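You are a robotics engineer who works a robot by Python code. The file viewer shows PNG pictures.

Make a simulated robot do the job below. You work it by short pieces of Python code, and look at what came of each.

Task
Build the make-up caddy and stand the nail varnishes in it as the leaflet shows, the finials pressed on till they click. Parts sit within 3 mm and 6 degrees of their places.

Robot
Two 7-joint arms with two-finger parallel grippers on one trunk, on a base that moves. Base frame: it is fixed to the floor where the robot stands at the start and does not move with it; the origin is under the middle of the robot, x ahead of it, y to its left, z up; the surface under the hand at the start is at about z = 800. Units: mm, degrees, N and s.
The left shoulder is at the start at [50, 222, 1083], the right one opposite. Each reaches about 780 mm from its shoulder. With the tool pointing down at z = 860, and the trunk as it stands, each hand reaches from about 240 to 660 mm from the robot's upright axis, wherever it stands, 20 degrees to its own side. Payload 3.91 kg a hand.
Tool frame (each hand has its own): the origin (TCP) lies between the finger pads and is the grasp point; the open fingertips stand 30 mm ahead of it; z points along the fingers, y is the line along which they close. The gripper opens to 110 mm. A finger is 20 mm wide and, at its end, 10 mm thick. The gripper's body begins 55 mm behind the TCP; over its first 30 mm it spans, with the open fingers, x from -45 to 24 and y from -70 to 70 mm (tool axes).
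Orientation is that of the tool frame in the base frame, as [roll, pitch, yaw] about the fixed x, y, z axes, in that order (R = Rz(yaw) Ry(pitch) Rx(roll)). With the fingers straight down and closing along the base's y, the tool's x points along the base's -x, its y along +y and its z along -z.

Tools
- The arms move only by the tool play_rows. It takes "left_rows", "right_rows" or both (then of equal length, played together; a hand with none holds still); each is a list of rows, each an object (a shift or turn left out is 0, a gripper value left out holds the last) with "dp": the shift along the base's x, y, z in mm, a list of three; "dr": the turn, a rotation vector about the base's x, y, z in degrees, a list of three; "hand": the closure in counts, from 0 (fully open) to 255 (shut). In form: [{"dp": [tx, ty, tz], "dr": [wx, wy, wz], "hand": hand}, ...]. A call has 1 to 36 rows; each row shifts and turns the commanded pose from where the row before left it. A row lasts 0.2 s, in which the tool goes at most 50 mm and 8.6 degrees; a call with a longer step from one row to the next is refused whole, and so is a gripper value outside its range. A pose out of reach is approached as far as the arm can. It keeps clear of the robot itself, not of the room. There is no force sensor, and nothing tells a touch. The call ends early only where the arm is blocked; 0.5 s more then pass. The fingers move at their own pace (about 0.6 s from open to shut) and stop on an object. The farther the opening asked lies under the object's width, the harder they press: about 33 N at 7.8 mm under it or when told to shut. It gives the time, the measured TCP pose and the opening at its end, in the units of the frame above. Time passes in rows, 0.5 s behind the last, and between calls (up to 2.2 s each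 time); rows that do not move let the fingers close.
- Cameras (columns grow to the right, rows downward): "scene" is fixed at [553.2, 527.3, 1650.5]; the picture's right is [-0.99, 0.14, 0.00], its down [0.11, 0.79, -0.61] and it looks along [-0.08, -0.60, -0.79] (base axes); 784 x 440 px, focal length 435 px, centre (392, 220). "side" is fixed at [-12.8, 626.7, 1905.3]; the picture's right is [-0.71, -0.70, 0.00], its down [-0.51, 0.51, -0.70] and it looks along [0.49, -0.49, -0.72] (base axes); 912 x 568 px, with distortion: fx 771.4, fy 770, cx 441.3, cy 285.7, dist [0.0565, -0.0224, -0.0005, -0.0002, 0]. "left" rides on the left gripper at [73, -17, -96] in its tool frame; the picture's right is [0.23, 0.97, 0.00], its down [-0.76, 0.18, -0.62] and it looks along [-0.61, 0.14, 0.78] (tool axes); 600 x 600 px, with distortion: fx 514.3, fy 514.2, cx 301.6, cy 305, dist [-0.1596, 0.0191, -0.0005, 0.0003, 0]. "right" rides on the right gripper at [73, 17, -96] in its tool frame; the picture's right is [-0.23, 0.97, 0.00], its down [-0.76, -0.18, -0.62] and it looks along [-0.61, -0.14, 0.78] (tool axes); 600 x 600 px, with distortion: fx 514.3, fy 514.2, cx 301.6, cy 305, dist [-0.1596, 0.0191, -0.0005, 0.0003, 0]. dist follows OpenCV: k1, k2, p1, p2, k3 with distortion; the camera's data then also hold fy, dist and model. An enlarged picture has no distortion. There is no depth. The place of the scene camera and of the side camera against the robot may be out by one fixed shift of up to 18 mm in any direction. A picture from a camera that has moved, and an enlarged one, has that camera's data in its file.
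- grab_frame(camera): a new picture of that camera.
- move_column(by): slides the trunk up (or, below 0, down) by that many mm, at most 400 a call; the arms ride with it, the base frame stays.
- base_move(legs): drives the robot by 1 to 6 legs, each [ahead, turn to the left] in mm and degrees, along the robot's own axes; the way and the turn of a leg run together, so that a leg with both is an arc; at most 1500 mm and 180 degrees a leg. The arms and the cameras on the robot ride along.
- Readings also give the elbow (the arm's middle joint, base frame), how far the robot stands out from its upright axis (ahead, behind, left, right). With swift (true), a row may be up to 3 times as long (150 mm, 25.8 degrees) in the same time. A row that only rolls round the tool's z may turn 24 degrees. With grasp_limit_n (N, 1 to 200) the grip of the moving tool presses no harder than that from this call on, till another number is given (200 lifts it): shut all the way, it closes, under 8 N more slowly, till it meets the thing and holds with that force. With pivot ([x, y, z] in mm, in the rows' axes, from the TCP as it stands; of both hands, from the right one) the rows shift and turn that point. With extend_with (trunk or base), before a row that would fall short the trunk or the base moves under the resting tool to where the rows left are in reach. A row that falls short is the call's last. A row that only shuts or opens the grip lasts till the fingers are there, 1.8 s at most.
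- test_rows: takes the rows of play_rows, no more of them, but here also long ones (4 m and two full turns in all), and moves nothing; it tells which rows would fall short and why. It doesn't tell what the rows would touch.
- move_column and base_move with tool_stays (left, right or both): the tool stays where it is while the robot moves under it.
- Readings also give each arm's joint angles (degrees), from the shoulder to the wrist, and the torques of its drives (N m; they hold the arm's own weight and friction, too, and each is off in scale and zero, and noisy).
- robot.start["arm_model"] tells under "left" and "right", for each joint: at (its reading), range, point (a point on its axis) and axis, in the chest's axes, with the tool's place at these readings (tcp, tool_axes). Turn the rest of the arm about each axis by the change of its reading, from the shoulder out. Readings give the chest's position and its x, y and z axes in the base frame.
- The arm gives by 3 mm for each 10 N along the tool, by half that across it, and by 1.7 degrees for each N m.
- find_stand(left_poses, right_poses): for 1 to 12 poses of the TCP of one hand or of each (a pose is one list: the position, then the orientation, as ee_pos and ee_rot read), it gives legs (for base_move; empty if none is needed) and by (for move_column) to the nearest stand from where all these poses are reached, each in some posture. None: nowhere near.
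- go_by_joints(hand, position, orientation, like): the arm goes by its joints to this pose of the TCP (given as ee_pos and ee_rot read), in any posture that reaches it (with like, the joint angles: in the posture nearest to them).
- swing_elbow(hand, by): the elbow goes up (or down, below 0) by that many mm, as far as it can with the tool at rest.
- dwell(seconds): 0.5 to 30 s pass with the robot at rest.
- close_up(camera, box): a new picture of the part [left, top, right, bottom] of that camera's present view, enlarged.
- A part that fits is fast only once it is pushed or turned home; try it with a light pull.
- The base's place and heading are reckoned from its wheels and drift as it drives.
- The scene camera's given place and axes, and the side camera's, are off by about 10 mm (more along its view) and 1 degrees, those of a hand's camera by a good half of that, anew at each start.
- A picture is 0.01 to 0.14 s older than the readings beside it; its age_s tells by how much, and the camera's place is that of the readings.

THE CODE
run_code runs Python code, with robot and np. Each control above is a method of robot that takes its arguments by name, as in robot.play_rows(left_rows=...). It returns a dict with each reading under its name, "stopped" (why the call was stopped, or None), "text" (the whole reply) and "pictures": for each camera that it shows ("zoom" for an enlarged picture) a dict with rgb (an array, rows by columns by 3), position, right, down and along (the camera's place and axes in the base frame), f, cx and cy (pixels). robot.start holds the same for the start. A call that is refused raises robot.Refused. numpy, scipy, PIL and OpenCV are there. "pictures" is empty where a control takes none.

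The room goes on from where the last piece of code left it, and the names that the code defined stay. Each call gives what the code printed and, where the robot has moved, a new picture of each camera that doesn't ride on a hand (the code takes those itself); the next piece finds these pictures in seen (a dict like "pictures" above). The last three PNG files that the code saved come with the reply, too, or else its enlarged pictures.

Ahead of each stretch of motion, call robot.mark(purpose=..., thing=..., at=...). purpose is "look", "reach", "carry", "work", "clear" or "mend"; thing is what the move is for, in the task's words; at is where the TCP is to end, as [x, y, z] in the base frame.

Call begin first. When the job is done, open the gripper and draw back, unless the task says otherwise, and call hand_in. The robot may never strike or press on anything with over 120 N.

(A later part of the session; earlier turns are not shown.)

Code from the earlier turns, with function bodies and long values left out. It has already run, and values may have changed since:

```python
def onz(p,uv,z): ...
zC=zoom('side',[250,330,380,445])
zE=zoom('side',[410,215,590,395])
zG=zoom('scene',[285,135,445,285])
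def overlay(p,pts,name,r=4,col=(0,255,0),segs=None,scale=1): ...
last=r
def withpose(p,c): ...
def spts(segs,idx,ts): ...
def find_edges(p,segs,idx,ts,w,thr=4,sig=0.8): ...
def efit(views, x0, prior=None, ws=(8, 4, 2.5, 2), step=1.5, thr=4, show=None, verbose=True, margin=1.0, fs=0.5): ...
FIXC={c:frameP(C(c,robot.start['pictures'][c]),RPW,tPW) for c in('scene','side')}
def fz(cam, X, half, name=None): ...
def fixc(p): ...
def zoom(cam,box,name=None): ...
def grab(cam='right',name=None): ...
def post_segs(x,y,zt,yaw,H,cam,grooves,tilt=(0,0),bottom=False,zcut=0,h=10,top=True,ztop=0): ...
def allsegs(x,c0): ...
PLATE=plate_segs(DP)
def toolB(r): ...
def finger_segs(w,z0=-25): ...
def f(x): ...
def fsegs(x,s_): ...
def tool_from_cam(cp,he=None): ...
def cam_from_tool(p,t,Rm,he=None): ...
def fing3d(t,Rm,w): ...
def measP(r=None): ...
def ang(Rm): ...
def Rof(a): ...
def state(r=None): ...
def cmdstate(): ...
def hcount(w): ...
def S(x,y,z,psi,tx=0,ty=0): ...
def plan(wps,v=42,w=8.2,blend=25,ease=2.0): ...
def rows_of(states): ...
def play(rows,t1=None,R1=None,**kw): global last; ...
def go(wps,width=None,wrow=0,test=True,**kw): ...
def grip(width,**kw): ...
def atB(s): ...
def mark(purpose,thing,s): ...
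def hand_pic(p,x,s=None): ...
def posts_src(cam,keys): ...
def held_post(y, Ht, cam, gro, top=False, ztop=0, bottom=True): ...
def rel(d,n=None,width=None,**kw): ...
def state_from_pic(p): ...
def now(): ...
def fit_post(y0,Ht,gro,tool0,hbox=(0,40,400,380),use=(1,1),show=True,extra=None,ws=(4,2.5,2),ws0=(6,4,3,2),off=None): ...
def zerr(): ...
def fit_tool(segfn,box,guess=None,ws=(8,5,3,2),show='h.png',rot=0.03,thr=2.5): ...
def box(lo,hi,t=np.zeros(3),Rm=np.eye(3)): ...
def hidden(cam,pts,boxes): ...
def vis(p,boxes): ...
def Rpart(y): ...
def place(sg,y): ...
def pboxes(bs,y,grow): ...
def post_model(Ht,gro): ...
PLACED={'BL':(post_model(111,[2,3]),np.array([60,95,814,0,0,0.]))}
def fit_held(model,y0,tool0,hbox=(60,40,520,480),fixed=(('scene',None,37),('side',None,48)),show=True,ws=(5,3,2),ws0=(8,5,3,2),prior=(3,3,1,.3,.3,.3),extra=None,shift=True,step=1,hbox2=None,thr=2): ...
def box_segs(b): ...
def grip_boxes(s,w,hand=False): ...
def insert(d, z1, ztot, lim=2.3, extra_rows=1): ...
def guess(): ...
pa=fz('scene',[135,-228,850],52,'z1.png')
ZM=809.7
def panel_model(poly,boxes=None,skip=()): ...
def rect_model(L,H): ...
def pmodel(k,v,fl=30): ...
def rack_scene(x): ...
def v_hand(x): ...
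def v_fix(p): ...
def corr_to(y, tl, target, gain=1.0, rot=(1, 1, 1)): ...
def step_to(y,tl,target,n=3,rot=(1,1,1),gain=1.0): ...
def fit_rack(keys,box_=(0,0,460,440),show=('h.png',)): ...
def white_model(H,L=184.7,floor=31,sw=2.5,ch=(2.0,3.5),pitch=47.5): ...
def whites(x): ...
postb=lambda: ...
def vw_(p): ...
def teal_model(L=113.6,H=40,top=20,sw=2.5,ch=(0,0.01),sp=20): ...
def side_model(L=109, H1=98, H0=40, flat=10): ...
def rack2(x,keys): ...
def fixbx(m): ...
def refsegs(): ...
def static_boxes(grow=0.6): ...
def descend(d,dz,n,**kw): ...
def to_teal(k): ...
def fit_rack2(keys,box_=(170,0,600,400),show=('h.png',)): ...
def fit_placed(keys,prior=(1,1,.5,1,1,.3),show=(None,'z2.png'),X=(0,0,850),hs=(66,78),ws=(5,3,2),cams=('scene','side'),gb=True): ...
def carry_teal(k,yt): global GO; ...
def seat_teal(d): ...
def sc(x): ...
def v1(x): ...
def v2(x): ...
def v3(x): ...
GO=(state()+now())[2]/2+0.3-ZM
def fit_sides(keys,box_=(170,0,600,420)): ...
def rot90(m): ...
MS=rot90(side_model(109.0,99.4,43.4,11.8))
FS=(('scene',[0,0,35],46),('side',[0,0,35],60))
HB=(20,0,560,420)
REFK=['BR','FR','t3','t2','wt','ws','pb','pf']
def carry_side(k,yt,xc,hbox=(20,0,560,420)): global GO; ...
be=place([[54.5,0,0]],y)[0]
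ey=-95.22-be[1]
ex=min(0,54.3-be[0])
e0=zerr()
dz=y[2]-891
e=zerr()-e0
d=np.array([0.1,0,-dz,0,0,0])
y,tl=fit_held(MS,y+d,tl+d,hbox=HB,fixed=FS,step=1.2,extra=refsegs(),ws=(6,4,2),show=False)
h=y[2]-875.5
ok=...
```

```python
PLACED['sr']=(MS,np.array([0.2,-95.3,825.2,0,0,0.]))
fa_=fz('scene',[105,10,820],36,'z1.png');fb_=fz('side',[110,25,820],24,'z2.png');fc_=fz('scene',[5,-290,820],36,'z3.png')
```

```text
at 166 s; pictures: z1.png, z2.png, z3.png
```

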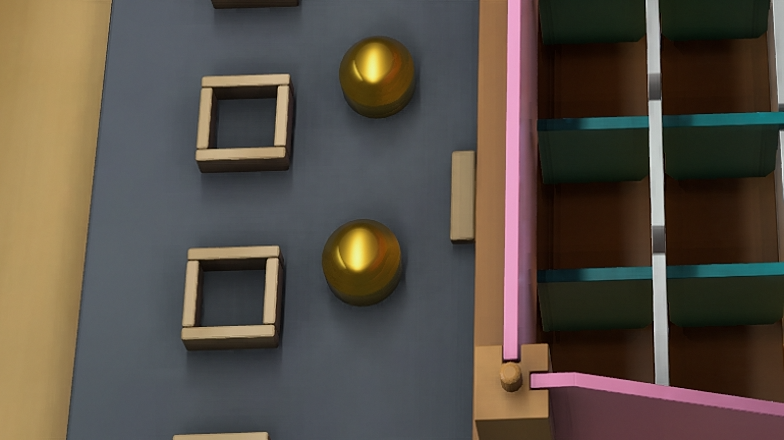

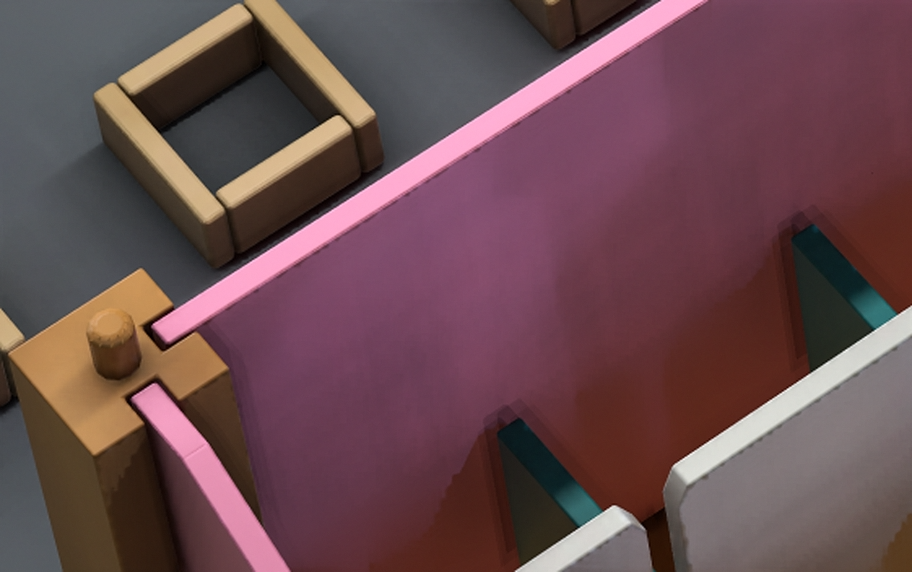

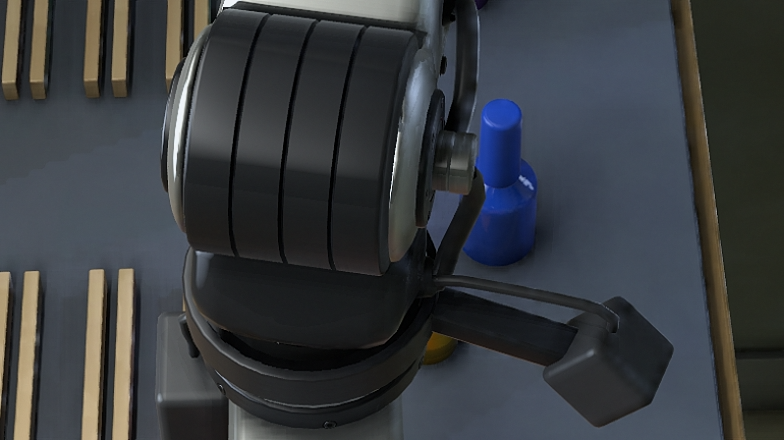

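```python
def ring_segs(c,r,z,a0,a1,n=14):
    t=np.radians(np.linspace(a0,a1,n+1));p_=np.c_[c[0]+r*np.cos(t),c[1]+r*np.sin(t),np.full(n+1,z)];return list(zip(p_[:-1],p_[1:]))
def sil_points(prof,o,cam):
    # indices (profile point, azimuth) on the outline of a convex body of revolution
    t=np.radians(np.arange(0,360,7.5));idx=[(i,a_) for i in range(len(prof)) for a_ in t]
    P_=np.array([[o[0]+prof[i][0]*np.cos(a_),o[1]+prof[i][0]*np.sin(a_),o[2]+prof[i][1]] for i,a_ in idx])
    d=P_-cam;w=np.array(o)-cam;w/=np.linalg.norm(w);e1=np.cross(w,[0,0,1.]);e1/=np.linalg.norm(e1);e2=np.cross(w,e1)
    uv=np.c_[d@e1,d@e2]/(d@w)[:,None]
    from scipy.spatial import ConvexHull
    return [idx[i] for i in ConvexHull(uv).vertices]
def sil_segs(sil,prof,o):
    P_=np.array([[o[0]+prof[i][0]*np.cos(a_),o[1]+prof[i][0]*np.sin(a_),o[2]+prof[i][1]] for i,a_ in sil]);return np.array(list(zip(P_,np.roll(P_,-1,0))))
zCp=withpose(fixc(zC),FIXC['side']);zEp=withpose(fixc(zE),FIXC['side']);zGp=withpose(fixc(zG),FIXC['scene'])
print(onz(fa_,(377,76),820),onz(fa_,(362,261),820),onz(zCp,(507,420),820),onz(zEp,(431,512),820),onz(zEp,(528,393),820))
F0=[onz(fa_,(377,76),820)[:2],onz(fa_,(362,261),820)[:2],np.array([-6.5,-238.]),np.array([19.5,-336.5])]
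def fprof(x): return [(12.5+x[0],0),(12.5+x[0],12+x[1]),(8+x[2],20.5+x[3]),(3+x[4],24+x[5])]
vs=[]
for p_,ks in((fa_,(0,1)),(zCp,(1,)),(zEp,(2,3)),(pa,(2,3))):
    sil={k:sil_points(fprof(np.zeros(6)),np.r_[F0[k],ZM],p_['position']) for k in ks}
    vs.append(lambda x,p_=p_,sil=sil:(p_,np.concatenate([sil_segs(s_,fprof(x),np.r_[F0[k]+x[6+2*k:8+2*k],ZM]) for k,s_ in sil.items()])))
x=efit(vs,np.zeros(14),prior=[1,2,2,2,2,2]+[3]*8,ws=(8,5,3,2),step=1,margin=0.2,thr=3,show=['z1.png','z2.png'])
FPROF=fprof(x);FIN=[F0[k]+x[6+2*k:8+2*k] for k in range(4)];print(FPROF,FIN)
tl=np.array([30.5,-95,931,0,0,0]);a=fz('scene',[-40,-80,1030],40);overlay(a,None,'z3.png',segs=box_segs(grip_boxes(tl,3)[-2]))
print(np.array([c_ for s_ in box_segs(grip_boxes(np.zeros(6),3)[-2]) for c_ in s_]).min(0),np.array([c_ for s_ in box_segs(grip_boxes(np.zeros(6),3)[-2]) for c_ in s_]).max(0))
```

```text
[111.46 -38.96 820.  ] [113.92  23.23 820.  ] [111.48  23.01 820.  ] [  -8.34 -239.81  820.  ] [  17.86 -338.86  820.  ]
fit [-0.12 -1.7   0.54 -3.21 -0.   -0.    0.43 -1.98  0.61 -1.5   0.41 -3.61  0.26 -4.23] | 221/230 0.14 131/132 0.18 222/237 0.12 254/264 0.10
[(np.float64(12.382443102908022), 0), (np.float64(12.382443102908022), np.float64(10.298011408403985)), (np.float64(8.538450013117231), np.float64(17.290165741999022)), (np.float64(3.0), np.float64(24.0))] [array([111.89, -40.94]), array([114.53,  21.73]), array([  -6.09, -241.61]), array([  19.76, -340.73])]
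[-102.71    2.78   87.16] [-59.13  38.86 125.14]
at 166 s; pictures: z1.png, z2.png, z3.png
```

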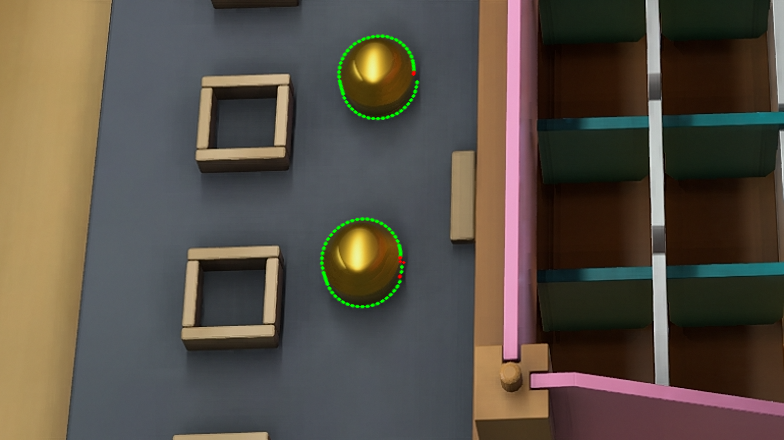

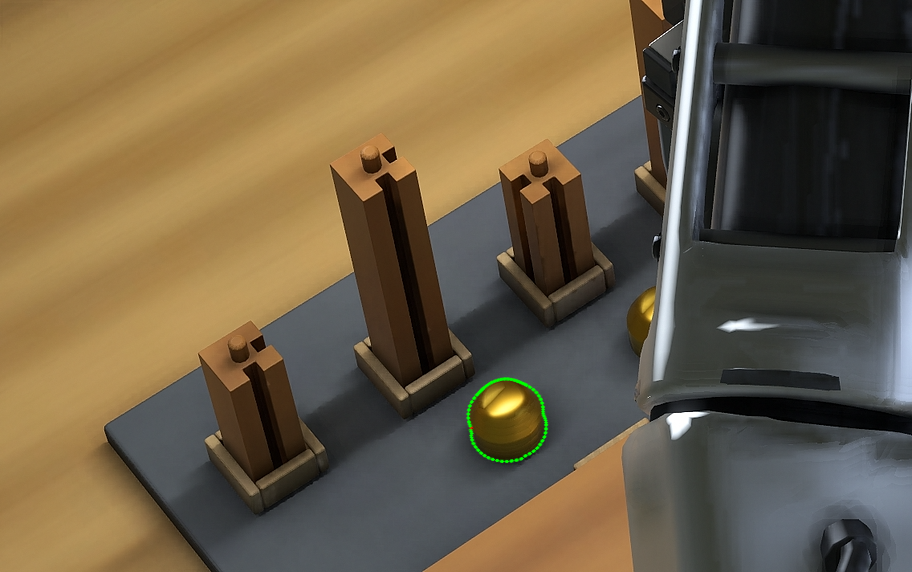

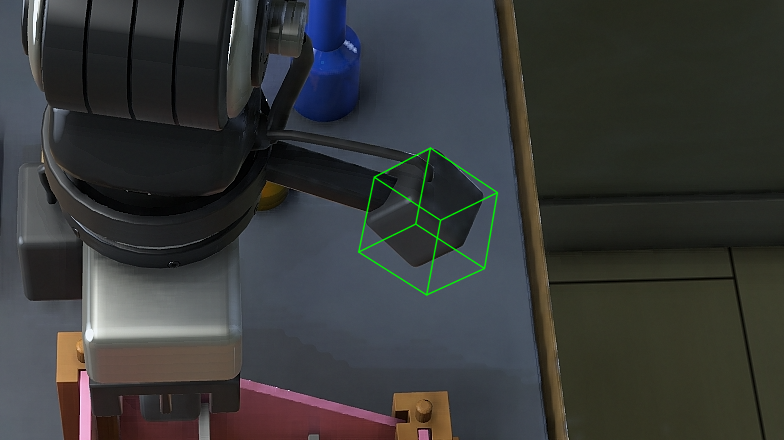

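```python
mark('clear','side wall',[30,-95,985]);grip(14)
c=cmdstate();f=FIN[0];mark('reach','finial',[f[0],f[1],842.5])
go([S(c[0],c[1],988,0),S(f[0]-1.5,f[1],988,0),S(f[0]-1.5,f[1],872,0)],blend=20,width=38,wrow=3)
def fit_round_src(prof,pos,box_=(100,60,480,380),others=(),zb=ZM):
    s0=guess();hz=zoom('right',box_);cp=hand_pic(hz,np.zeros(6),s0)['position']
    sg=np.concatenate([sil_segs(sil_points(prof,np.r_[p_,zb],cp),prof,np.r_[p_,zb]) for p_ in [pos]+list(others)])
    x=efit([lambda x:(vis(hand_pic(hz,x,s0),grip_boxes(s0+x,last['right_width'],True)+static_boxes()),sg)],np.zeros(6),prior=[2,2,.3,.005,.005,.005],ws=(12,7,4,2),step=1,margin=0.2,thr=3,show=['h.png'])
    tl=s0+x;print('tool',tl,'tool-cmd',tl-cmdstate());return tl
tl=fit_round_src(FPROF,FIN[0],others=[FIN[1]],box_=(150,40,600,360))
fit_placed(['wt','ws','t1','t2','t3','pb','pf','sl','sr','BL','BR','FL','FR'],prior=(.5,.5,.5,.3,.3,.2),show=('z1.png','z2.png'),X=(0,0,860),hs=(72,88))
```

```text
t 166.9 rows 1 meas [ 31.82 -95.   930.68   0.     0.     0.01] err [ 3.92 -0.4  -0.58  0.    0.    0.01] w 14.3 stopped None
   q [98.6, 55.8, -93.7, 113.2, -84.2, 91.2, -101.3] tau [9.95, -1.82, 7.15, -2.54, -0.04, -0.02, 0.21] elbow z 1112.1 chest [96.1, 226.0, 1084.8]
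t 169.0 rows 8 meas [111.74 -43.   871.28  -0.1    0.1    0.01] err [ 1.34 -2.06 -0.72 -0.1   0.1   0.01] w 38.4 stopped None
   q [92.8, 40.7, -98.1, 87.8, -87.5, 84.0, -111.9] tau [12.52, -0.88, 7.26, -1.76, -0.16, -0.06, 0.22] elbow z 1089.7 chest [97.6, 225.1, 1081.3]
fit [0. 0. 0. 0. 0. 0.] | 0/0 -1.00
tool [112.03 -41.49 871.31   0.     0.     0.  ] tool-cmd [ 1.64 -0.55 -0.69  0.    0.    0.  ]
3033/3239 0.14 2519/2618 0.17
wt [ 19.98  -0.38 814.86  -0.03  -0.13  -0.04]
ws [-21.69  -0.11 814.8    0.03   1.69   0.  ]
t1 [ -0.46  47.11 825.2    0.44  -0.03  -0.03]
t2 [ -0.45  -0.35 825.25   0.09  -0.1    0.01]
t3 [ -0.38 -48.   825.22  -0.27  -0.08  -0.04]
pb [ 60.23  -0.1  825.61  -0.01   0.09  -0.21]
pf [-59.61  -0.15 825.58   0.01   0.06   0.  ]
sl [  0.73  95.31 824.98   0.26   0.05   0.1 ]
sr [  0.3  -95.3  824.75   0.02  -0.05  -0.09]
BL [ 60.09  95.29 814.79  -0.04   0.11  -0.  ]
BR [ 56.4  -92.34 814.73   1.51   1.95  -0.41]
FL [-60.08  95.25 814.82  -0.03   0.24   0.3 ]
FR [-60.3  -94.6  814.22   0.5    0.31   0.23]
at 169 s; pictures: scene, side, h.png, z1.png, z2.png
```

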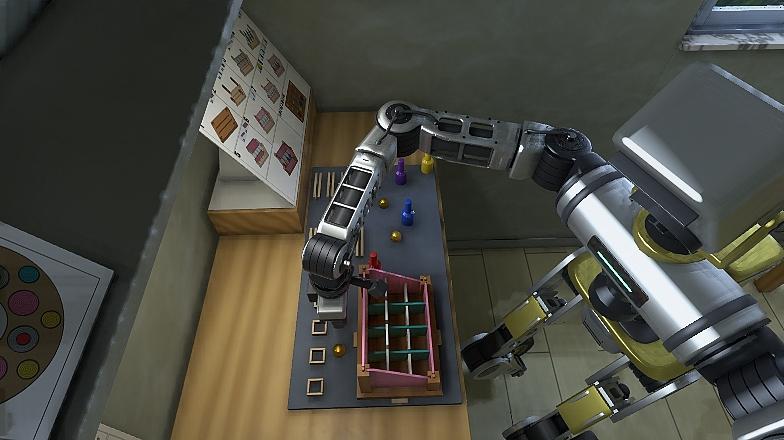

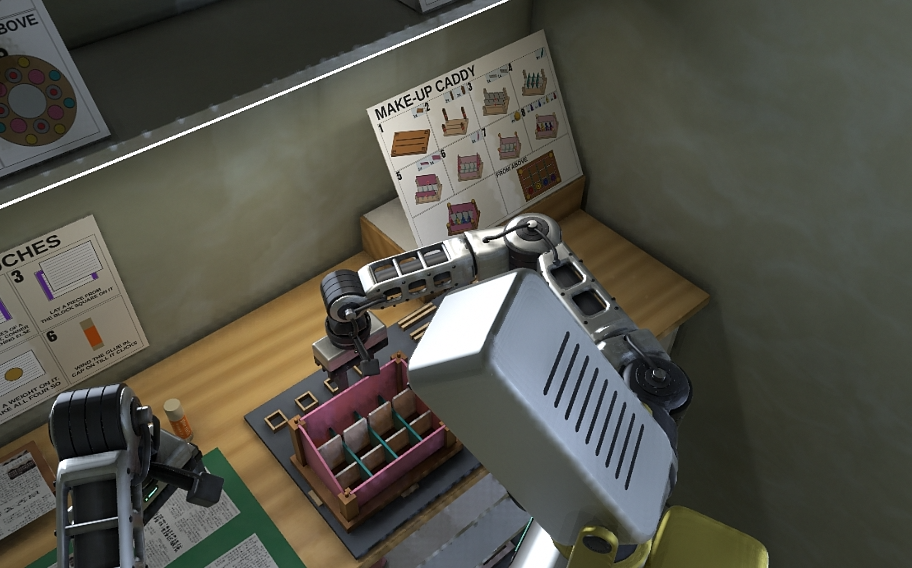

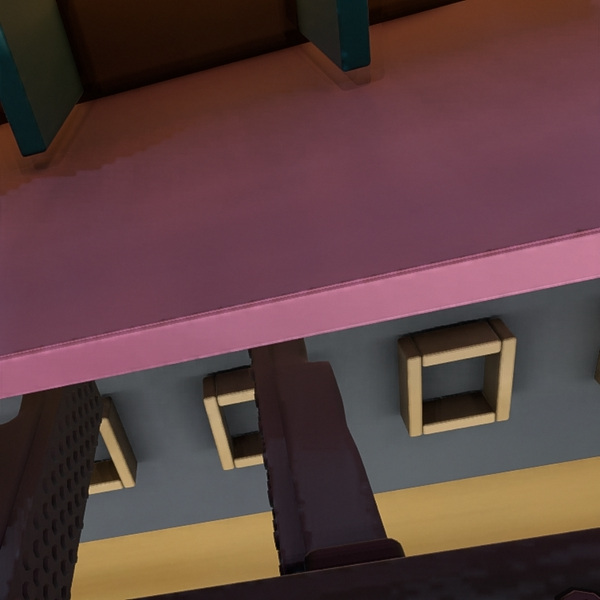

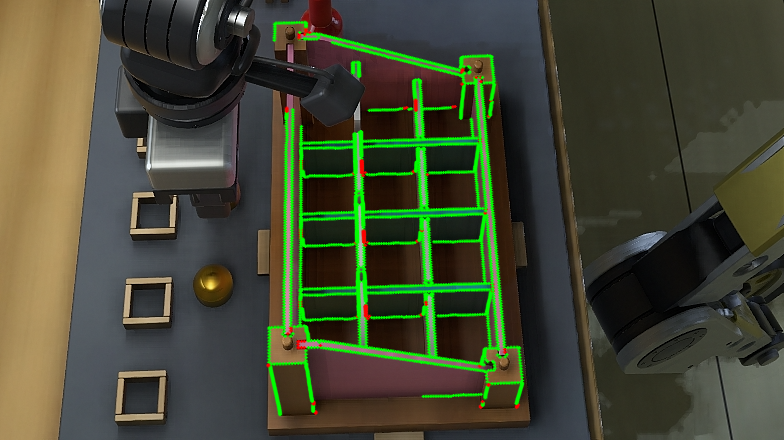

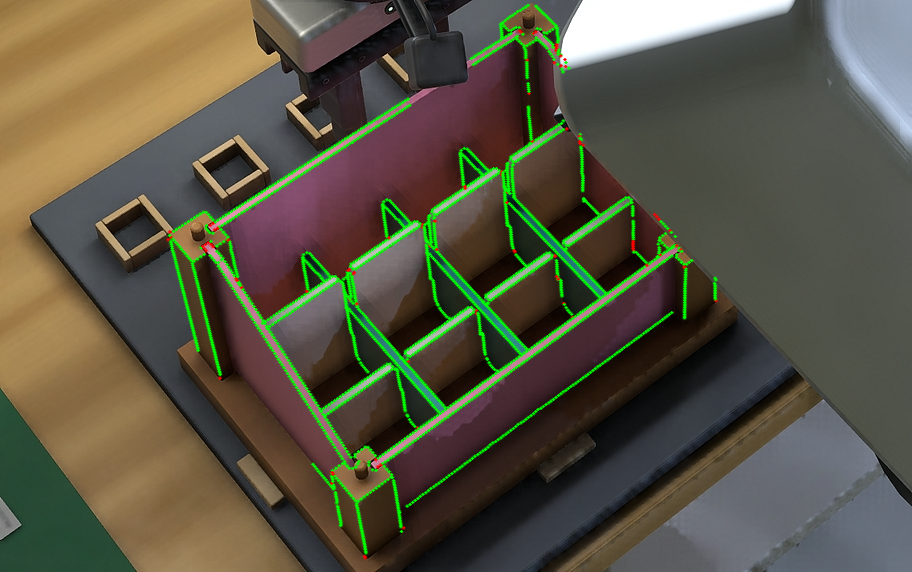

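```python
def upright(k,H):
    m,y_=PLACED[k];t=place([[0,0,H]],y_)[0];PLACED[k]=(m,np.array([t[0],t[1],t[2]-H,0,0,y_[5]]));print(k,t)
for k,H_ in(('BR',111),('BL',111),('FL',61),('FR',61),('ws',55)): upright(k,H_)
def reg_tool(keys,box_=(0,0,600,440),g=None,ws=(14,8,4,2),prior=(2,2,1,.02,.02,.02),occl=(),show='h.png',step=1.5):
    global REFK
    REFK=list(keys);s0=guess() if g is None else np.array(g,float);hz=zoom('right',box_);sg=np.concatenate([PLATE[:4],refsegs()]);bx=static_boxes()+list(occl);w=last['right_width']
    x=efit([lambda x:(vis(hand_pic(hz,x,s0),bx+grip_boxes(s0+x,w,True)),sg)],np.zeros(6),prior=list(prior),ws=ws,step=step,thr=3,show=[show])
    tl=s0+x;print('tool',tl,'tool-cmd',tl-cmdstate());return tl
tl=reg_tool(['pb','t2','t3','t1','BR','sr'])
```

```text
BR [ 60.17 -95.27 925.63]
BL [ 60.3   95.38 925.79]
FL [-59.82  95.28 875.82]
FR [-59.96 -95.13 875.22]
ws [-20.07  -0.14 869.77]
fit [-0.27 -0.88  0.12  0.    0.34  0.01] | 267/277 0.11
tool [111.76 -42.37 871.43   0.     0.34   0.01] tool-cmd [ 1.36 -1.43 -0.57  0.    0.34  0.01]
at 169 s; pictures: h.png
```

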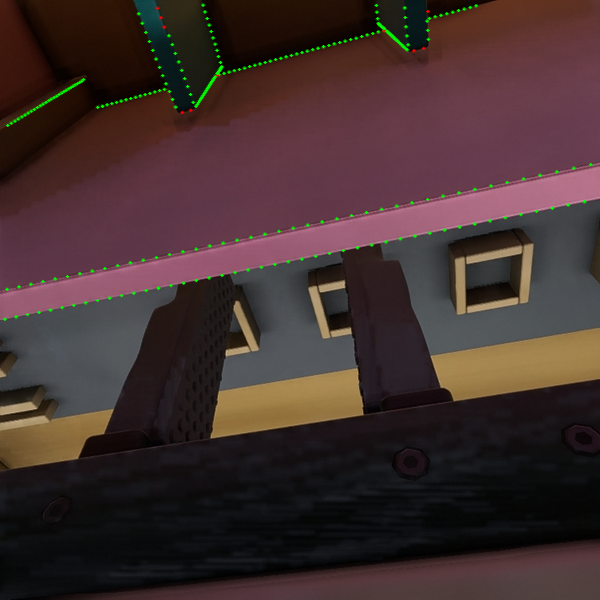

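```python
def pick_finial(f):
    global GO
    rel(np.r_[[f[0],f[1]-0.3,842.8]-tl[:3]],v=20);grip(0)
    GO=(state()+now())[2]/2+0.3-ZM;print('GO',GO)
pick_finial(FIN[0])
PEG={k:place([[0,0,111 if k[0]=='B' else 61]],PLACED[k][1])[0] for k in('BL','BR','FL','FR')}
q=PEG['BR'];c=cmdstate();mark('carry','finial',[q[0],q[1],q[2]+GO])
go([S(c[0],c[1],990,0),S(q[0]-2,q[1]+.7,990,0),S(q[0]-2,q[1]+.7,q[2]+15+GO,0)],blend=14)
H=zoom('right',(130,100,450,420),'h.png');a=fz('scene',q+[0,0,15],36,'z1.png');b=fz('side',q+[0,0,15],36,'z2.png')
```

```text
t 169.8 rows 3 meas [112.76 -42.19 844.48  -0.1    0.1    0.01] err [ 2.23 -2.37  1.11 -0.1   0.1   0.01] w 38.4 stopped None
   q [89.8, 39.8, -99.0, 86.5, -89.5, 81.0, -112.0] tau [12.87, -1.2, 7.69, -1.15, -0.15, -0.08, 0.16] elbow z 1075.7 chest [97.6, 225.0, 1081.3]
t 170.4 rows 1 meas [112.76 -42.19 844.48  -0.     0.1    0.01] err [ 2.23 -2.37  1.11 -0.    0.1   0.01] w 23.3 stopped None
   q [89.8, 39.8, -99.0, 86.5, -89.5, 80.9, -112.0] tau [12.38, -1.16, 7.51, -2.15, -0.05, 0.01, 0.23] elbow z 1075.7 chest [97.6, 225.0, 1081.2]
GO 34.247485043338656
t 172.3 rows 7 meas [ 61.74 -95.52 975.08  -0.     0.1    0.01] err [ 3.57 -0.95  0.21 -0.    0.1   0.01] w 23.3 stopped None
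   q [103.0, 53.0, -91.7, 104.3, -80.1, 96.6, -106.9] tau [10.22, -2.08, 6.76, -2.12, -0.12, -0.13, 0.22] elbow z 1126.6 chest [96.7, 226.3, 1084.9]
at 172 s; pictures: scene, side, h.png, z1.png, z2.png
```

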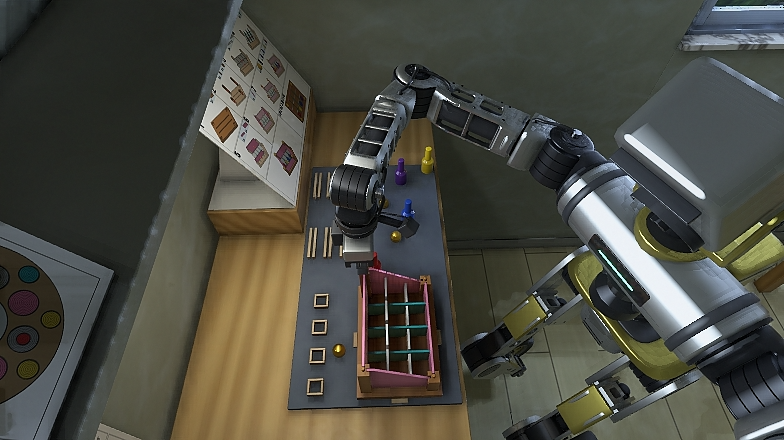

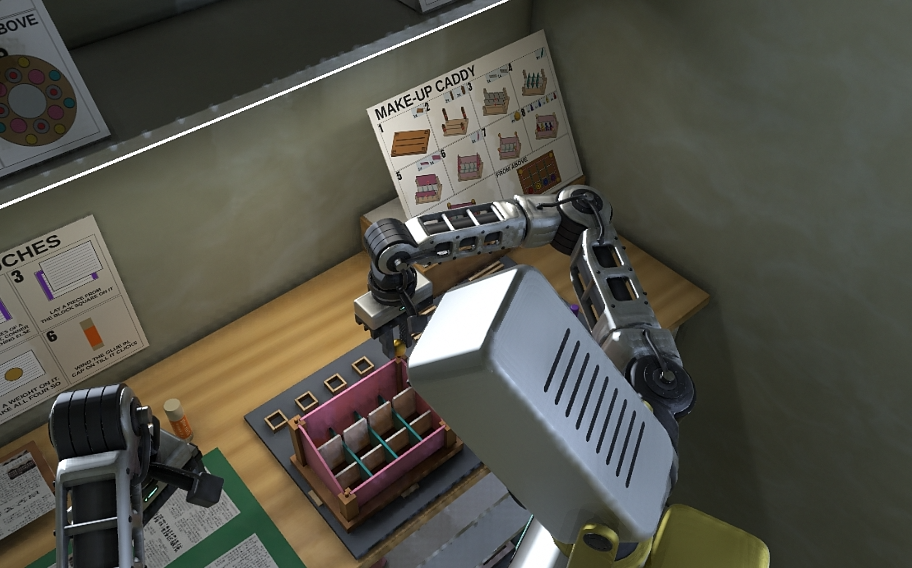

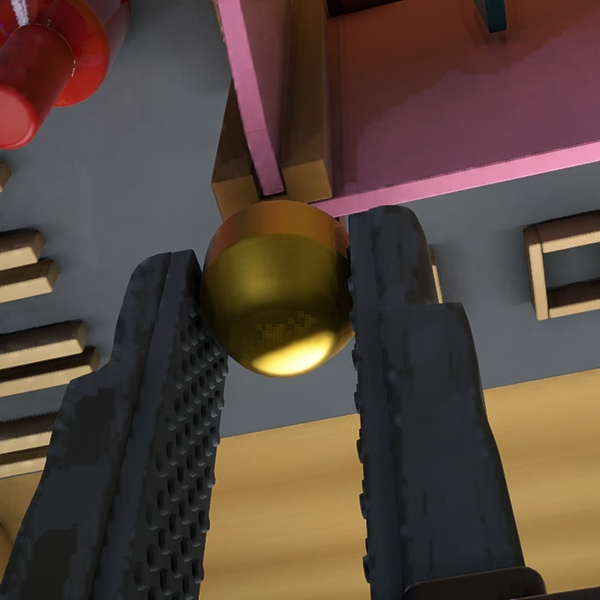

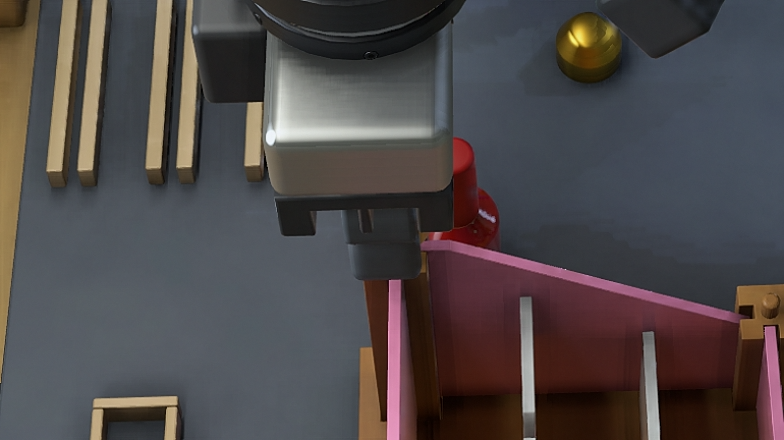

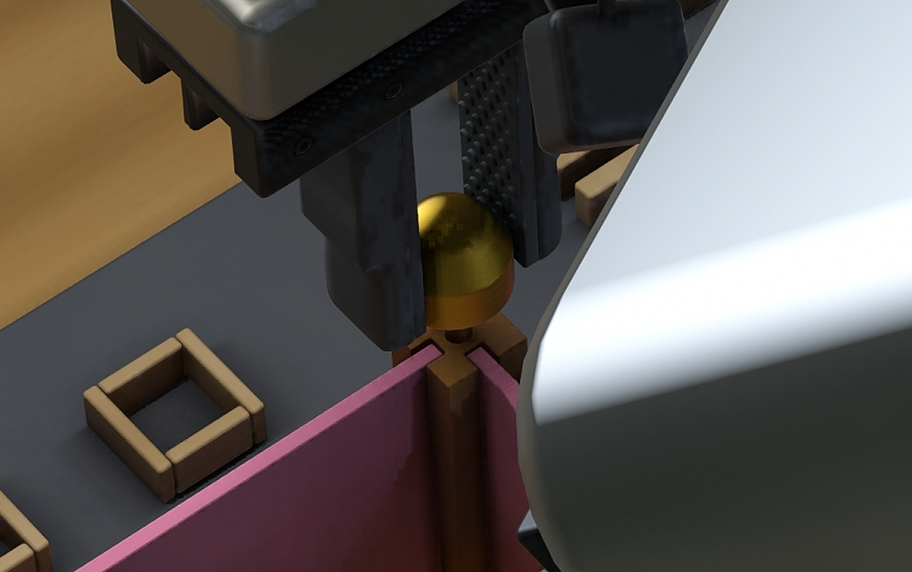

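```python
q=PEG['BR'];g=guess();print(g,cmdstate())
zoom('right',(0,0,600,600),'h0.png')
zoom('right',(130,100,450,420),'h1.png')
a=fz('side',q+[0,0,15],36,'z1.png')
```

```text
[ 62.26 -93.6  975.2    0.     0.     0.  ] [ 58.17 -94.57 974.87   0.     0.     0.  ]
at 172 s; pictures: h0.png, h1.png, z1.png
```

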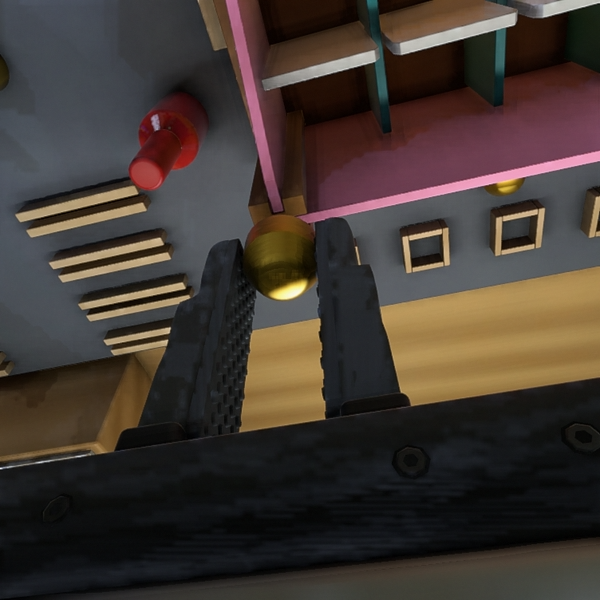

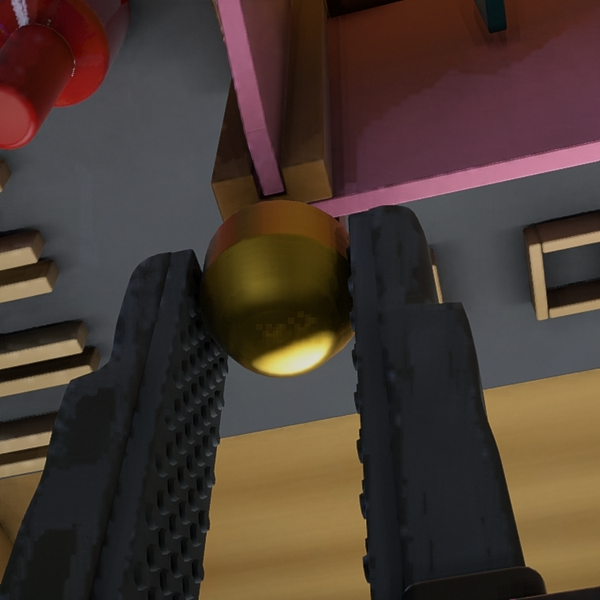

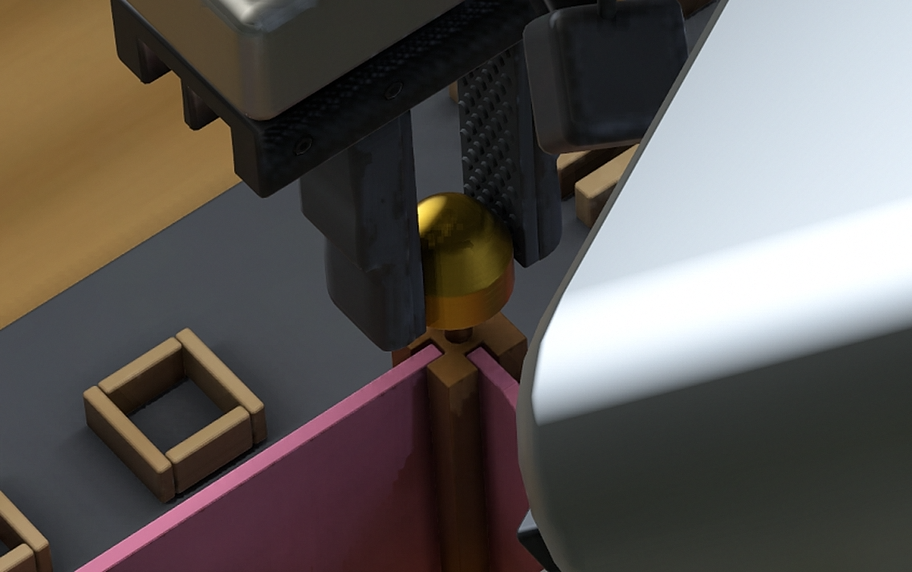

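```python
g=guess();o0=np.r_[g[0],g[1]-0.3,g[2]-GO]
fb=[box(o0-[13,13,0],o0+[13,13,26])]
tl=reg_tool(['pb','sr','BR','t2','t3','wt'],occl=fb,show='h0.png')
hz=zoom('right',(190,160,390,360));hp=hand_pic(hz,np.zeros(6),tl)
a=fz('side',q+[0,0,20],26)
def circ(o,r,z,n=48):
    t=np.linspace(0,2*np.pi,n+1);P_=np.c_[o[0]+r*np.cos(t),o[1]+r*np.sin(t),np.full(n+1,o[2]+z)];return np.array(list(zip(P_[:-1],P_[1:])))
o0=np.r_[tl[0],tl[1]-0.3,tl[2]-GO]
overlay(hp,None,'h1.png',segs=list(sil_segs(sil_points(FPROF,o0,hp['position']),FPROF,o0))+list(circ(o0,12.4,10.3))+list(place(PLACED['BR'][0]['sg'],PLACED['BR'][1])))
overlay(a,None,'z1.png',segs=list(sil_segs(sil_points(FPROF,o0,np.array(a['position'])),FPROF,o0))+list(circ(o0,12.4,10.3))+list(place(PLACED['BR'][0]['sg'],PLACED['BR'][1]))+list(circ(q,3,0)))
```

```text
fit [-1.97 -0.5   1.12 -0.01  0.15 -0.02] | 861/902 0.23
tool [ 60.28 -94.1  976.32  -0.01   0.15  -0.02] tool-cmd [ 2.11  0.47  1.45 -0.01  0.15 -0.02]
at 172 s; pictures: h0.png, h1.png, z1.png
```

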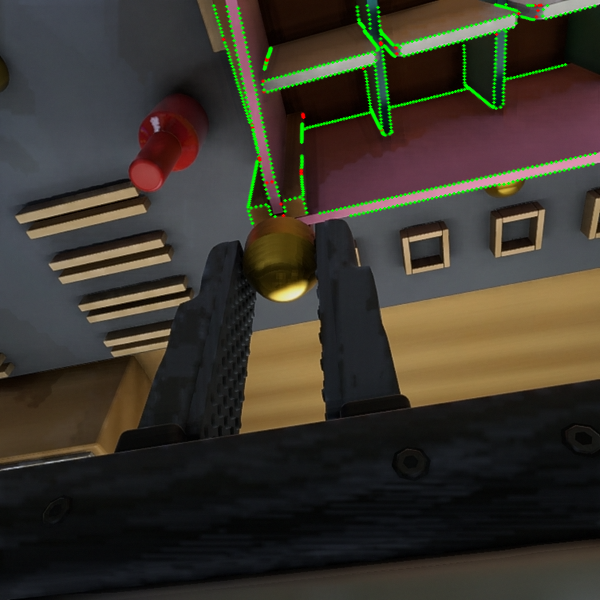

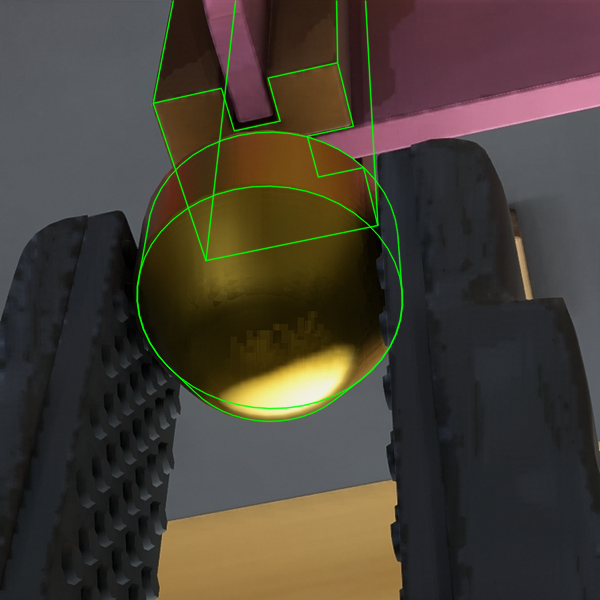

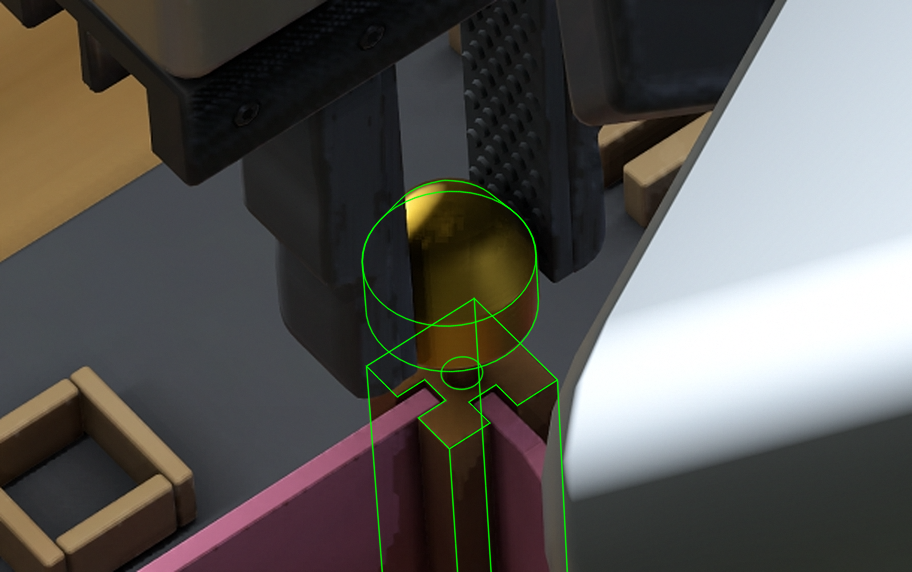

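```python
def fin_views(hp,tl,a_list,o0):
    w=last['right_width'];vs=[]
    def mk(p,hand):
        cp=np.array(p['position']);sil=sil_points(FPROF,o0,cp)
        def v(x):
            o=x[:3];pr=[(r+x[3],z) for r,z in FPROF[:2]]+FPROF[2:]
            c=circ(o,pr[1][0],10.3);mid=c.mean(1);nr=mid[:,:2]-o[:2];f=(nr@(cp-o)[:2])>0.35*12.4*np.linalg.norm((cp-o)[:2])
            return vis(p,grip_boxes(tl,w,hand)+static_boxes()),np.concatenate([sil_segs(sil,pr,o),c[f]])
        return v
    return [mk(hp,True)]+[mk(a,False) for a in a_list]
x=efit(fin_views(hp,tl,[a],o0),np.r_[o0,0],prior=[2,2,0.7,0.3],ws=(8,5,3),step=0.5,margin=0.2,thr=2,show=['h1.png','z1.png'])
print(x[:3]-q, x[:3]-tl[:3])
```

```text
Traceback (most recent call last):
  File "code109", line 11, in <module>
    x=efit(fin_views(hp,tl,[a],o0),np.r_[o0,0],prior=[2,2,0.7,0.3],ws=(8,5,3),step=0.5,margin=0.2,thr=2,show=['h1.png','z1.png'])
  File "code19", line 62, in efit
    s=least_squares(res,x,loss='cauchy',f_scale=max(fs,w/5),x_scale=1.0,diff_step=None);x=s.x
  File "code19", line 58, in res
    p,sg=v(x);r.append(((proj(p,spts(sg,idx,ts))-m)*n).sum(1) if len(idx) else np.zeros(0))
                                ~~~~^^^^^^^^^^^
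  File "code19", line 30, in spts
    def spts(segs,idx,ts): segs=np.array(segs);return segs[idx,0]*(1-ts[:,None])+segs[idx,1]*ts[:,None]
                                                      ~~~~^^^^^^^
IndexError: index 69 is out of bounds for axis 0 with size 69
at 172 s; pictures: none, as the robot has not moved
```

```python
def fin_views(hp,tl,a_list,o0):
    w=last['right_width']
    def mk(p,hand):
        cp=np.array(p['position']);sil=sil_points(FPROF,o0,cp)
        c=circ(o0,12.4,10.3);nr=c.mean(1)[:,:2]-o0[:2];f=(nr@(cp-o0)[:2])>0.35*12.4*np.linalg.norm((cp-o0)[:2])
        pv=vis(p,grip_boxes(tl,w,hand)+static_boxes())
        def v(x):
            o=x[:3];pr=[(r+x[3],z) for r,z in FPROF[:2]]+FPROF[2:]
            return pv,np.concatenate([sil_segs(sil,pr,o),circ(o,pr[1][0],10.3)[f]])
        return v
    return [mk(hp,True)]+[mk(a,False) for a in a_list]
x=efit(fin_views(hp,tl,[a],o0),np.r_[o0,0],prior=[2,2,0.7,0.3],ws=(8,5,3),step=0.5,margin=0.2,thr=2,show=['h1.png','z1.png'])
print(x[:3]-q, x[:3]-tl[:3])
```

```text
fit [ 59.38 -94.41 943.48   0.05] | 129/169 0.44 79/152 0.95
[-0.79  0.87 17.85] [ -0.9   -0.3  -32.85]
at 172 s; pictures: h1.png, z1.png
```

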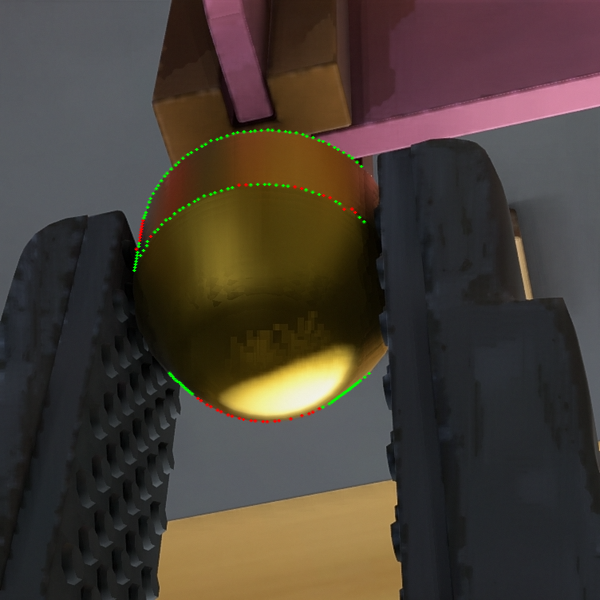

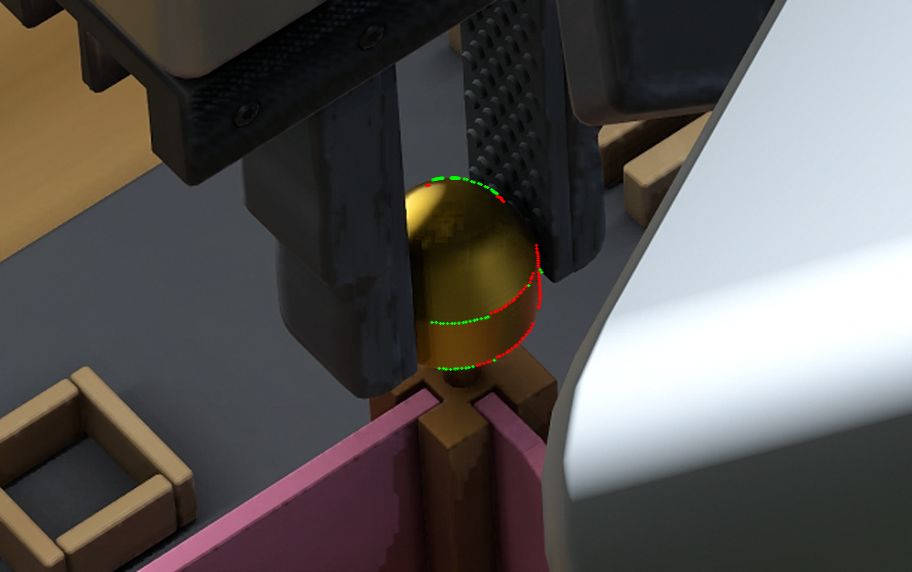

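```python
def fin_views(hp,tl,a_list,o0,H=None):
    w=last['right_width']
    def mk(p,hand):
        cp=np.array(p['position']);dv=(cp-o0)[:2];dv=dv/np.linalg.norm(dv)
        c=circ(o0,12.4,10.3);nr=(c.mean(1)[:,:2]-o0[:2])/12.4;f=nr@dv>0.35;f0=nr@dv>0.1
        sd=np.array([-dv[1],dv[0]])
        pv=vis(p,grip_boxes(tl,w,hand)+static_boxes())
        def v(x):
            o=x[:3];r=12.4+x[3];h=10.3+x[4];D=np.linalg.norm((cp-o)[:2]);k=r/D
            tang=[o[:2]+r*(k*dv+s_*np.sqrt(1-k*k)*sd) for s_ in(1,-1)]
            return pv,np.concatenate([circ(o,r,0)[f0],circ(o,r,h)[f],[[np.r_[t_,o[2]+1],np.r_[t_,o[2]+h-1]] for t_ in tang]])
        return v
    return [mk(hp,True)]+[mk(a,False) for a in a_list]
for pz in (0.1,1,3):
    x=efit(fin_views(hp,tl,[a],o0),np.r_[o0,0,0],prior=[2,2,pz,0.3,0.5],ws=(8,5,3),step=0.5,margin=0.2,thr=2,show=['h1.png','z1.png'])
    print(x[:3]-q, x[:3]-tl[:3])
```

```text
fit [ 59.17 -94.25 944.08   0.08  -0.17] | 86/93 0.26 29/90 1.73
[-1.    1.02 18.46] [ -1.11  -0.15 -32.24]
fit [ 59.17 -94.25 944.09   0.08  -0.17] | 86/93 0.26 29/90 1.73
[-1.01  1.02 18.46] [ -1.12  -0.15 -32.23]
fit [ 59.16 -94.25 944.1    0.08  -0.17] | 86/93 0.25 28/90 1.72
[-1.01  1.02 18.48] [ -1.12  -0.15 -32.22]
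at 172 s; pictures: h1.png, z1.png
```

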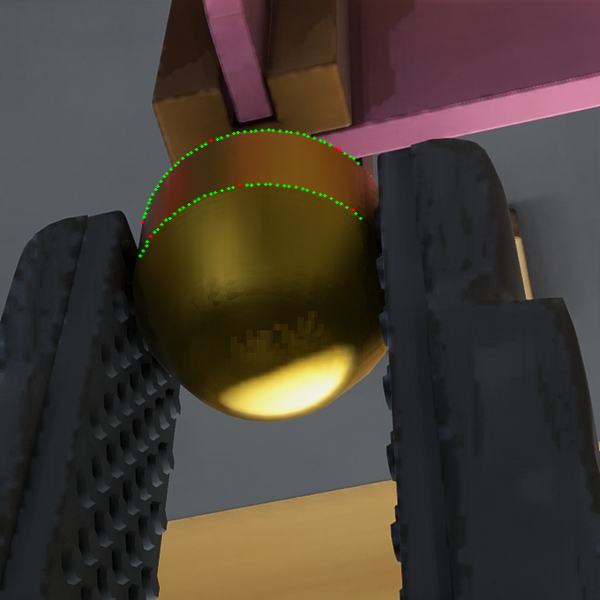

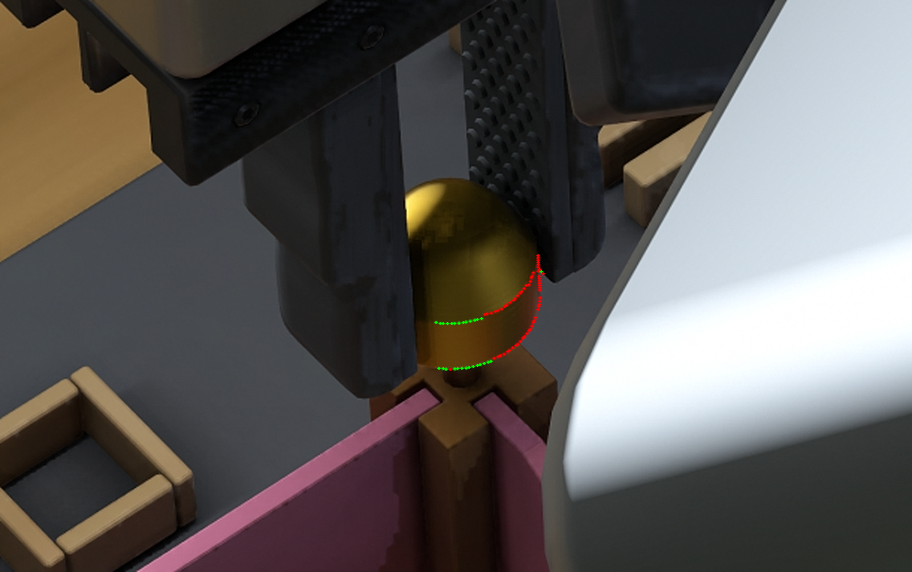

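```python
def local_reg(a,keys,bx,show=None):
    global REFK
    REFK=list(keys);sg=refsegs()
    def v(x):
        p=dict(a);p['position']=np.array(a['position'])+x[0]*np.array(a['right'])+x[1]*np.array(a['down']);return vis(p,static_boxes()+bx),sg
    x=efit([v],np.zeros(2),ws=(5,3,2),step=0.7,thr=2,show=[show])
    p=dict(a);p['position']=np.array(a['position'])+x[0]*np.array(a['right'])+x[1]*np.array(a['down']);return p
a2=local_reg(a,['BR','pb','sr'],grip_boxes(tl,last['right_width'],False)+fb,'z2.png')
x=efit(fin_views(hp,tl,[a2],o0),np.r_[o0,0,0],prior=[2,2,1,0.3,0.5],ws=(8,5,3),step=0.5,margin=0.2,thr=2,show=['h1.png','z1.png'],fs=3)
print(x[:3]-q, x[:3]-tl[:3]);print(np.round(efit.rr[1],1))
```

```text
fit [0.16 0.08] | 154/250 0.63
fit [ 59.36 -94.29 943.72   0.08  -0.13] | 80/93 0.49 63/92 0.79
[-0.81  0.98 18.09] [ -0.92  -0.18 -32.6 ]
[-0.6 -0.2 -0.3 -0.9 -0.6 -0.3 -0.3 -0.5 -0.6 -0.4 -0.2 -0.1 -0.1 -0.1 -0.2 -0.6  1.1  0.9  0.3  0.5  0.7  0.8  0.8  0.7  0.6  1.1  1.2  1.1  1.1
  0.9  0.9  1.4  1.6  1.5  1.7  2.1  1.6  1.5  1.2  0.9  0.8  0.6  0.1 -0.  -0.1  0.1 -0.  -0.1 -0.1  0.  -0.1  0.1  0.1 -0.2  2.5  2.5  1.7  1.2
  0.9  0.5  0.7  0.9  1.   0.7  0.7  1.   1.3  1.4  1.1  1.4  1.6 -0.2  1.   1.1  1.1  1.1  0.8  0.8  0.8  0.7  0.8  0.9  0.9  1.1 -1.6 -0.2  1.
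  0.9  0.8  0.7  0.7  0.8]
at 172 s; pictures: z2.png, h1.png, z1.png
```

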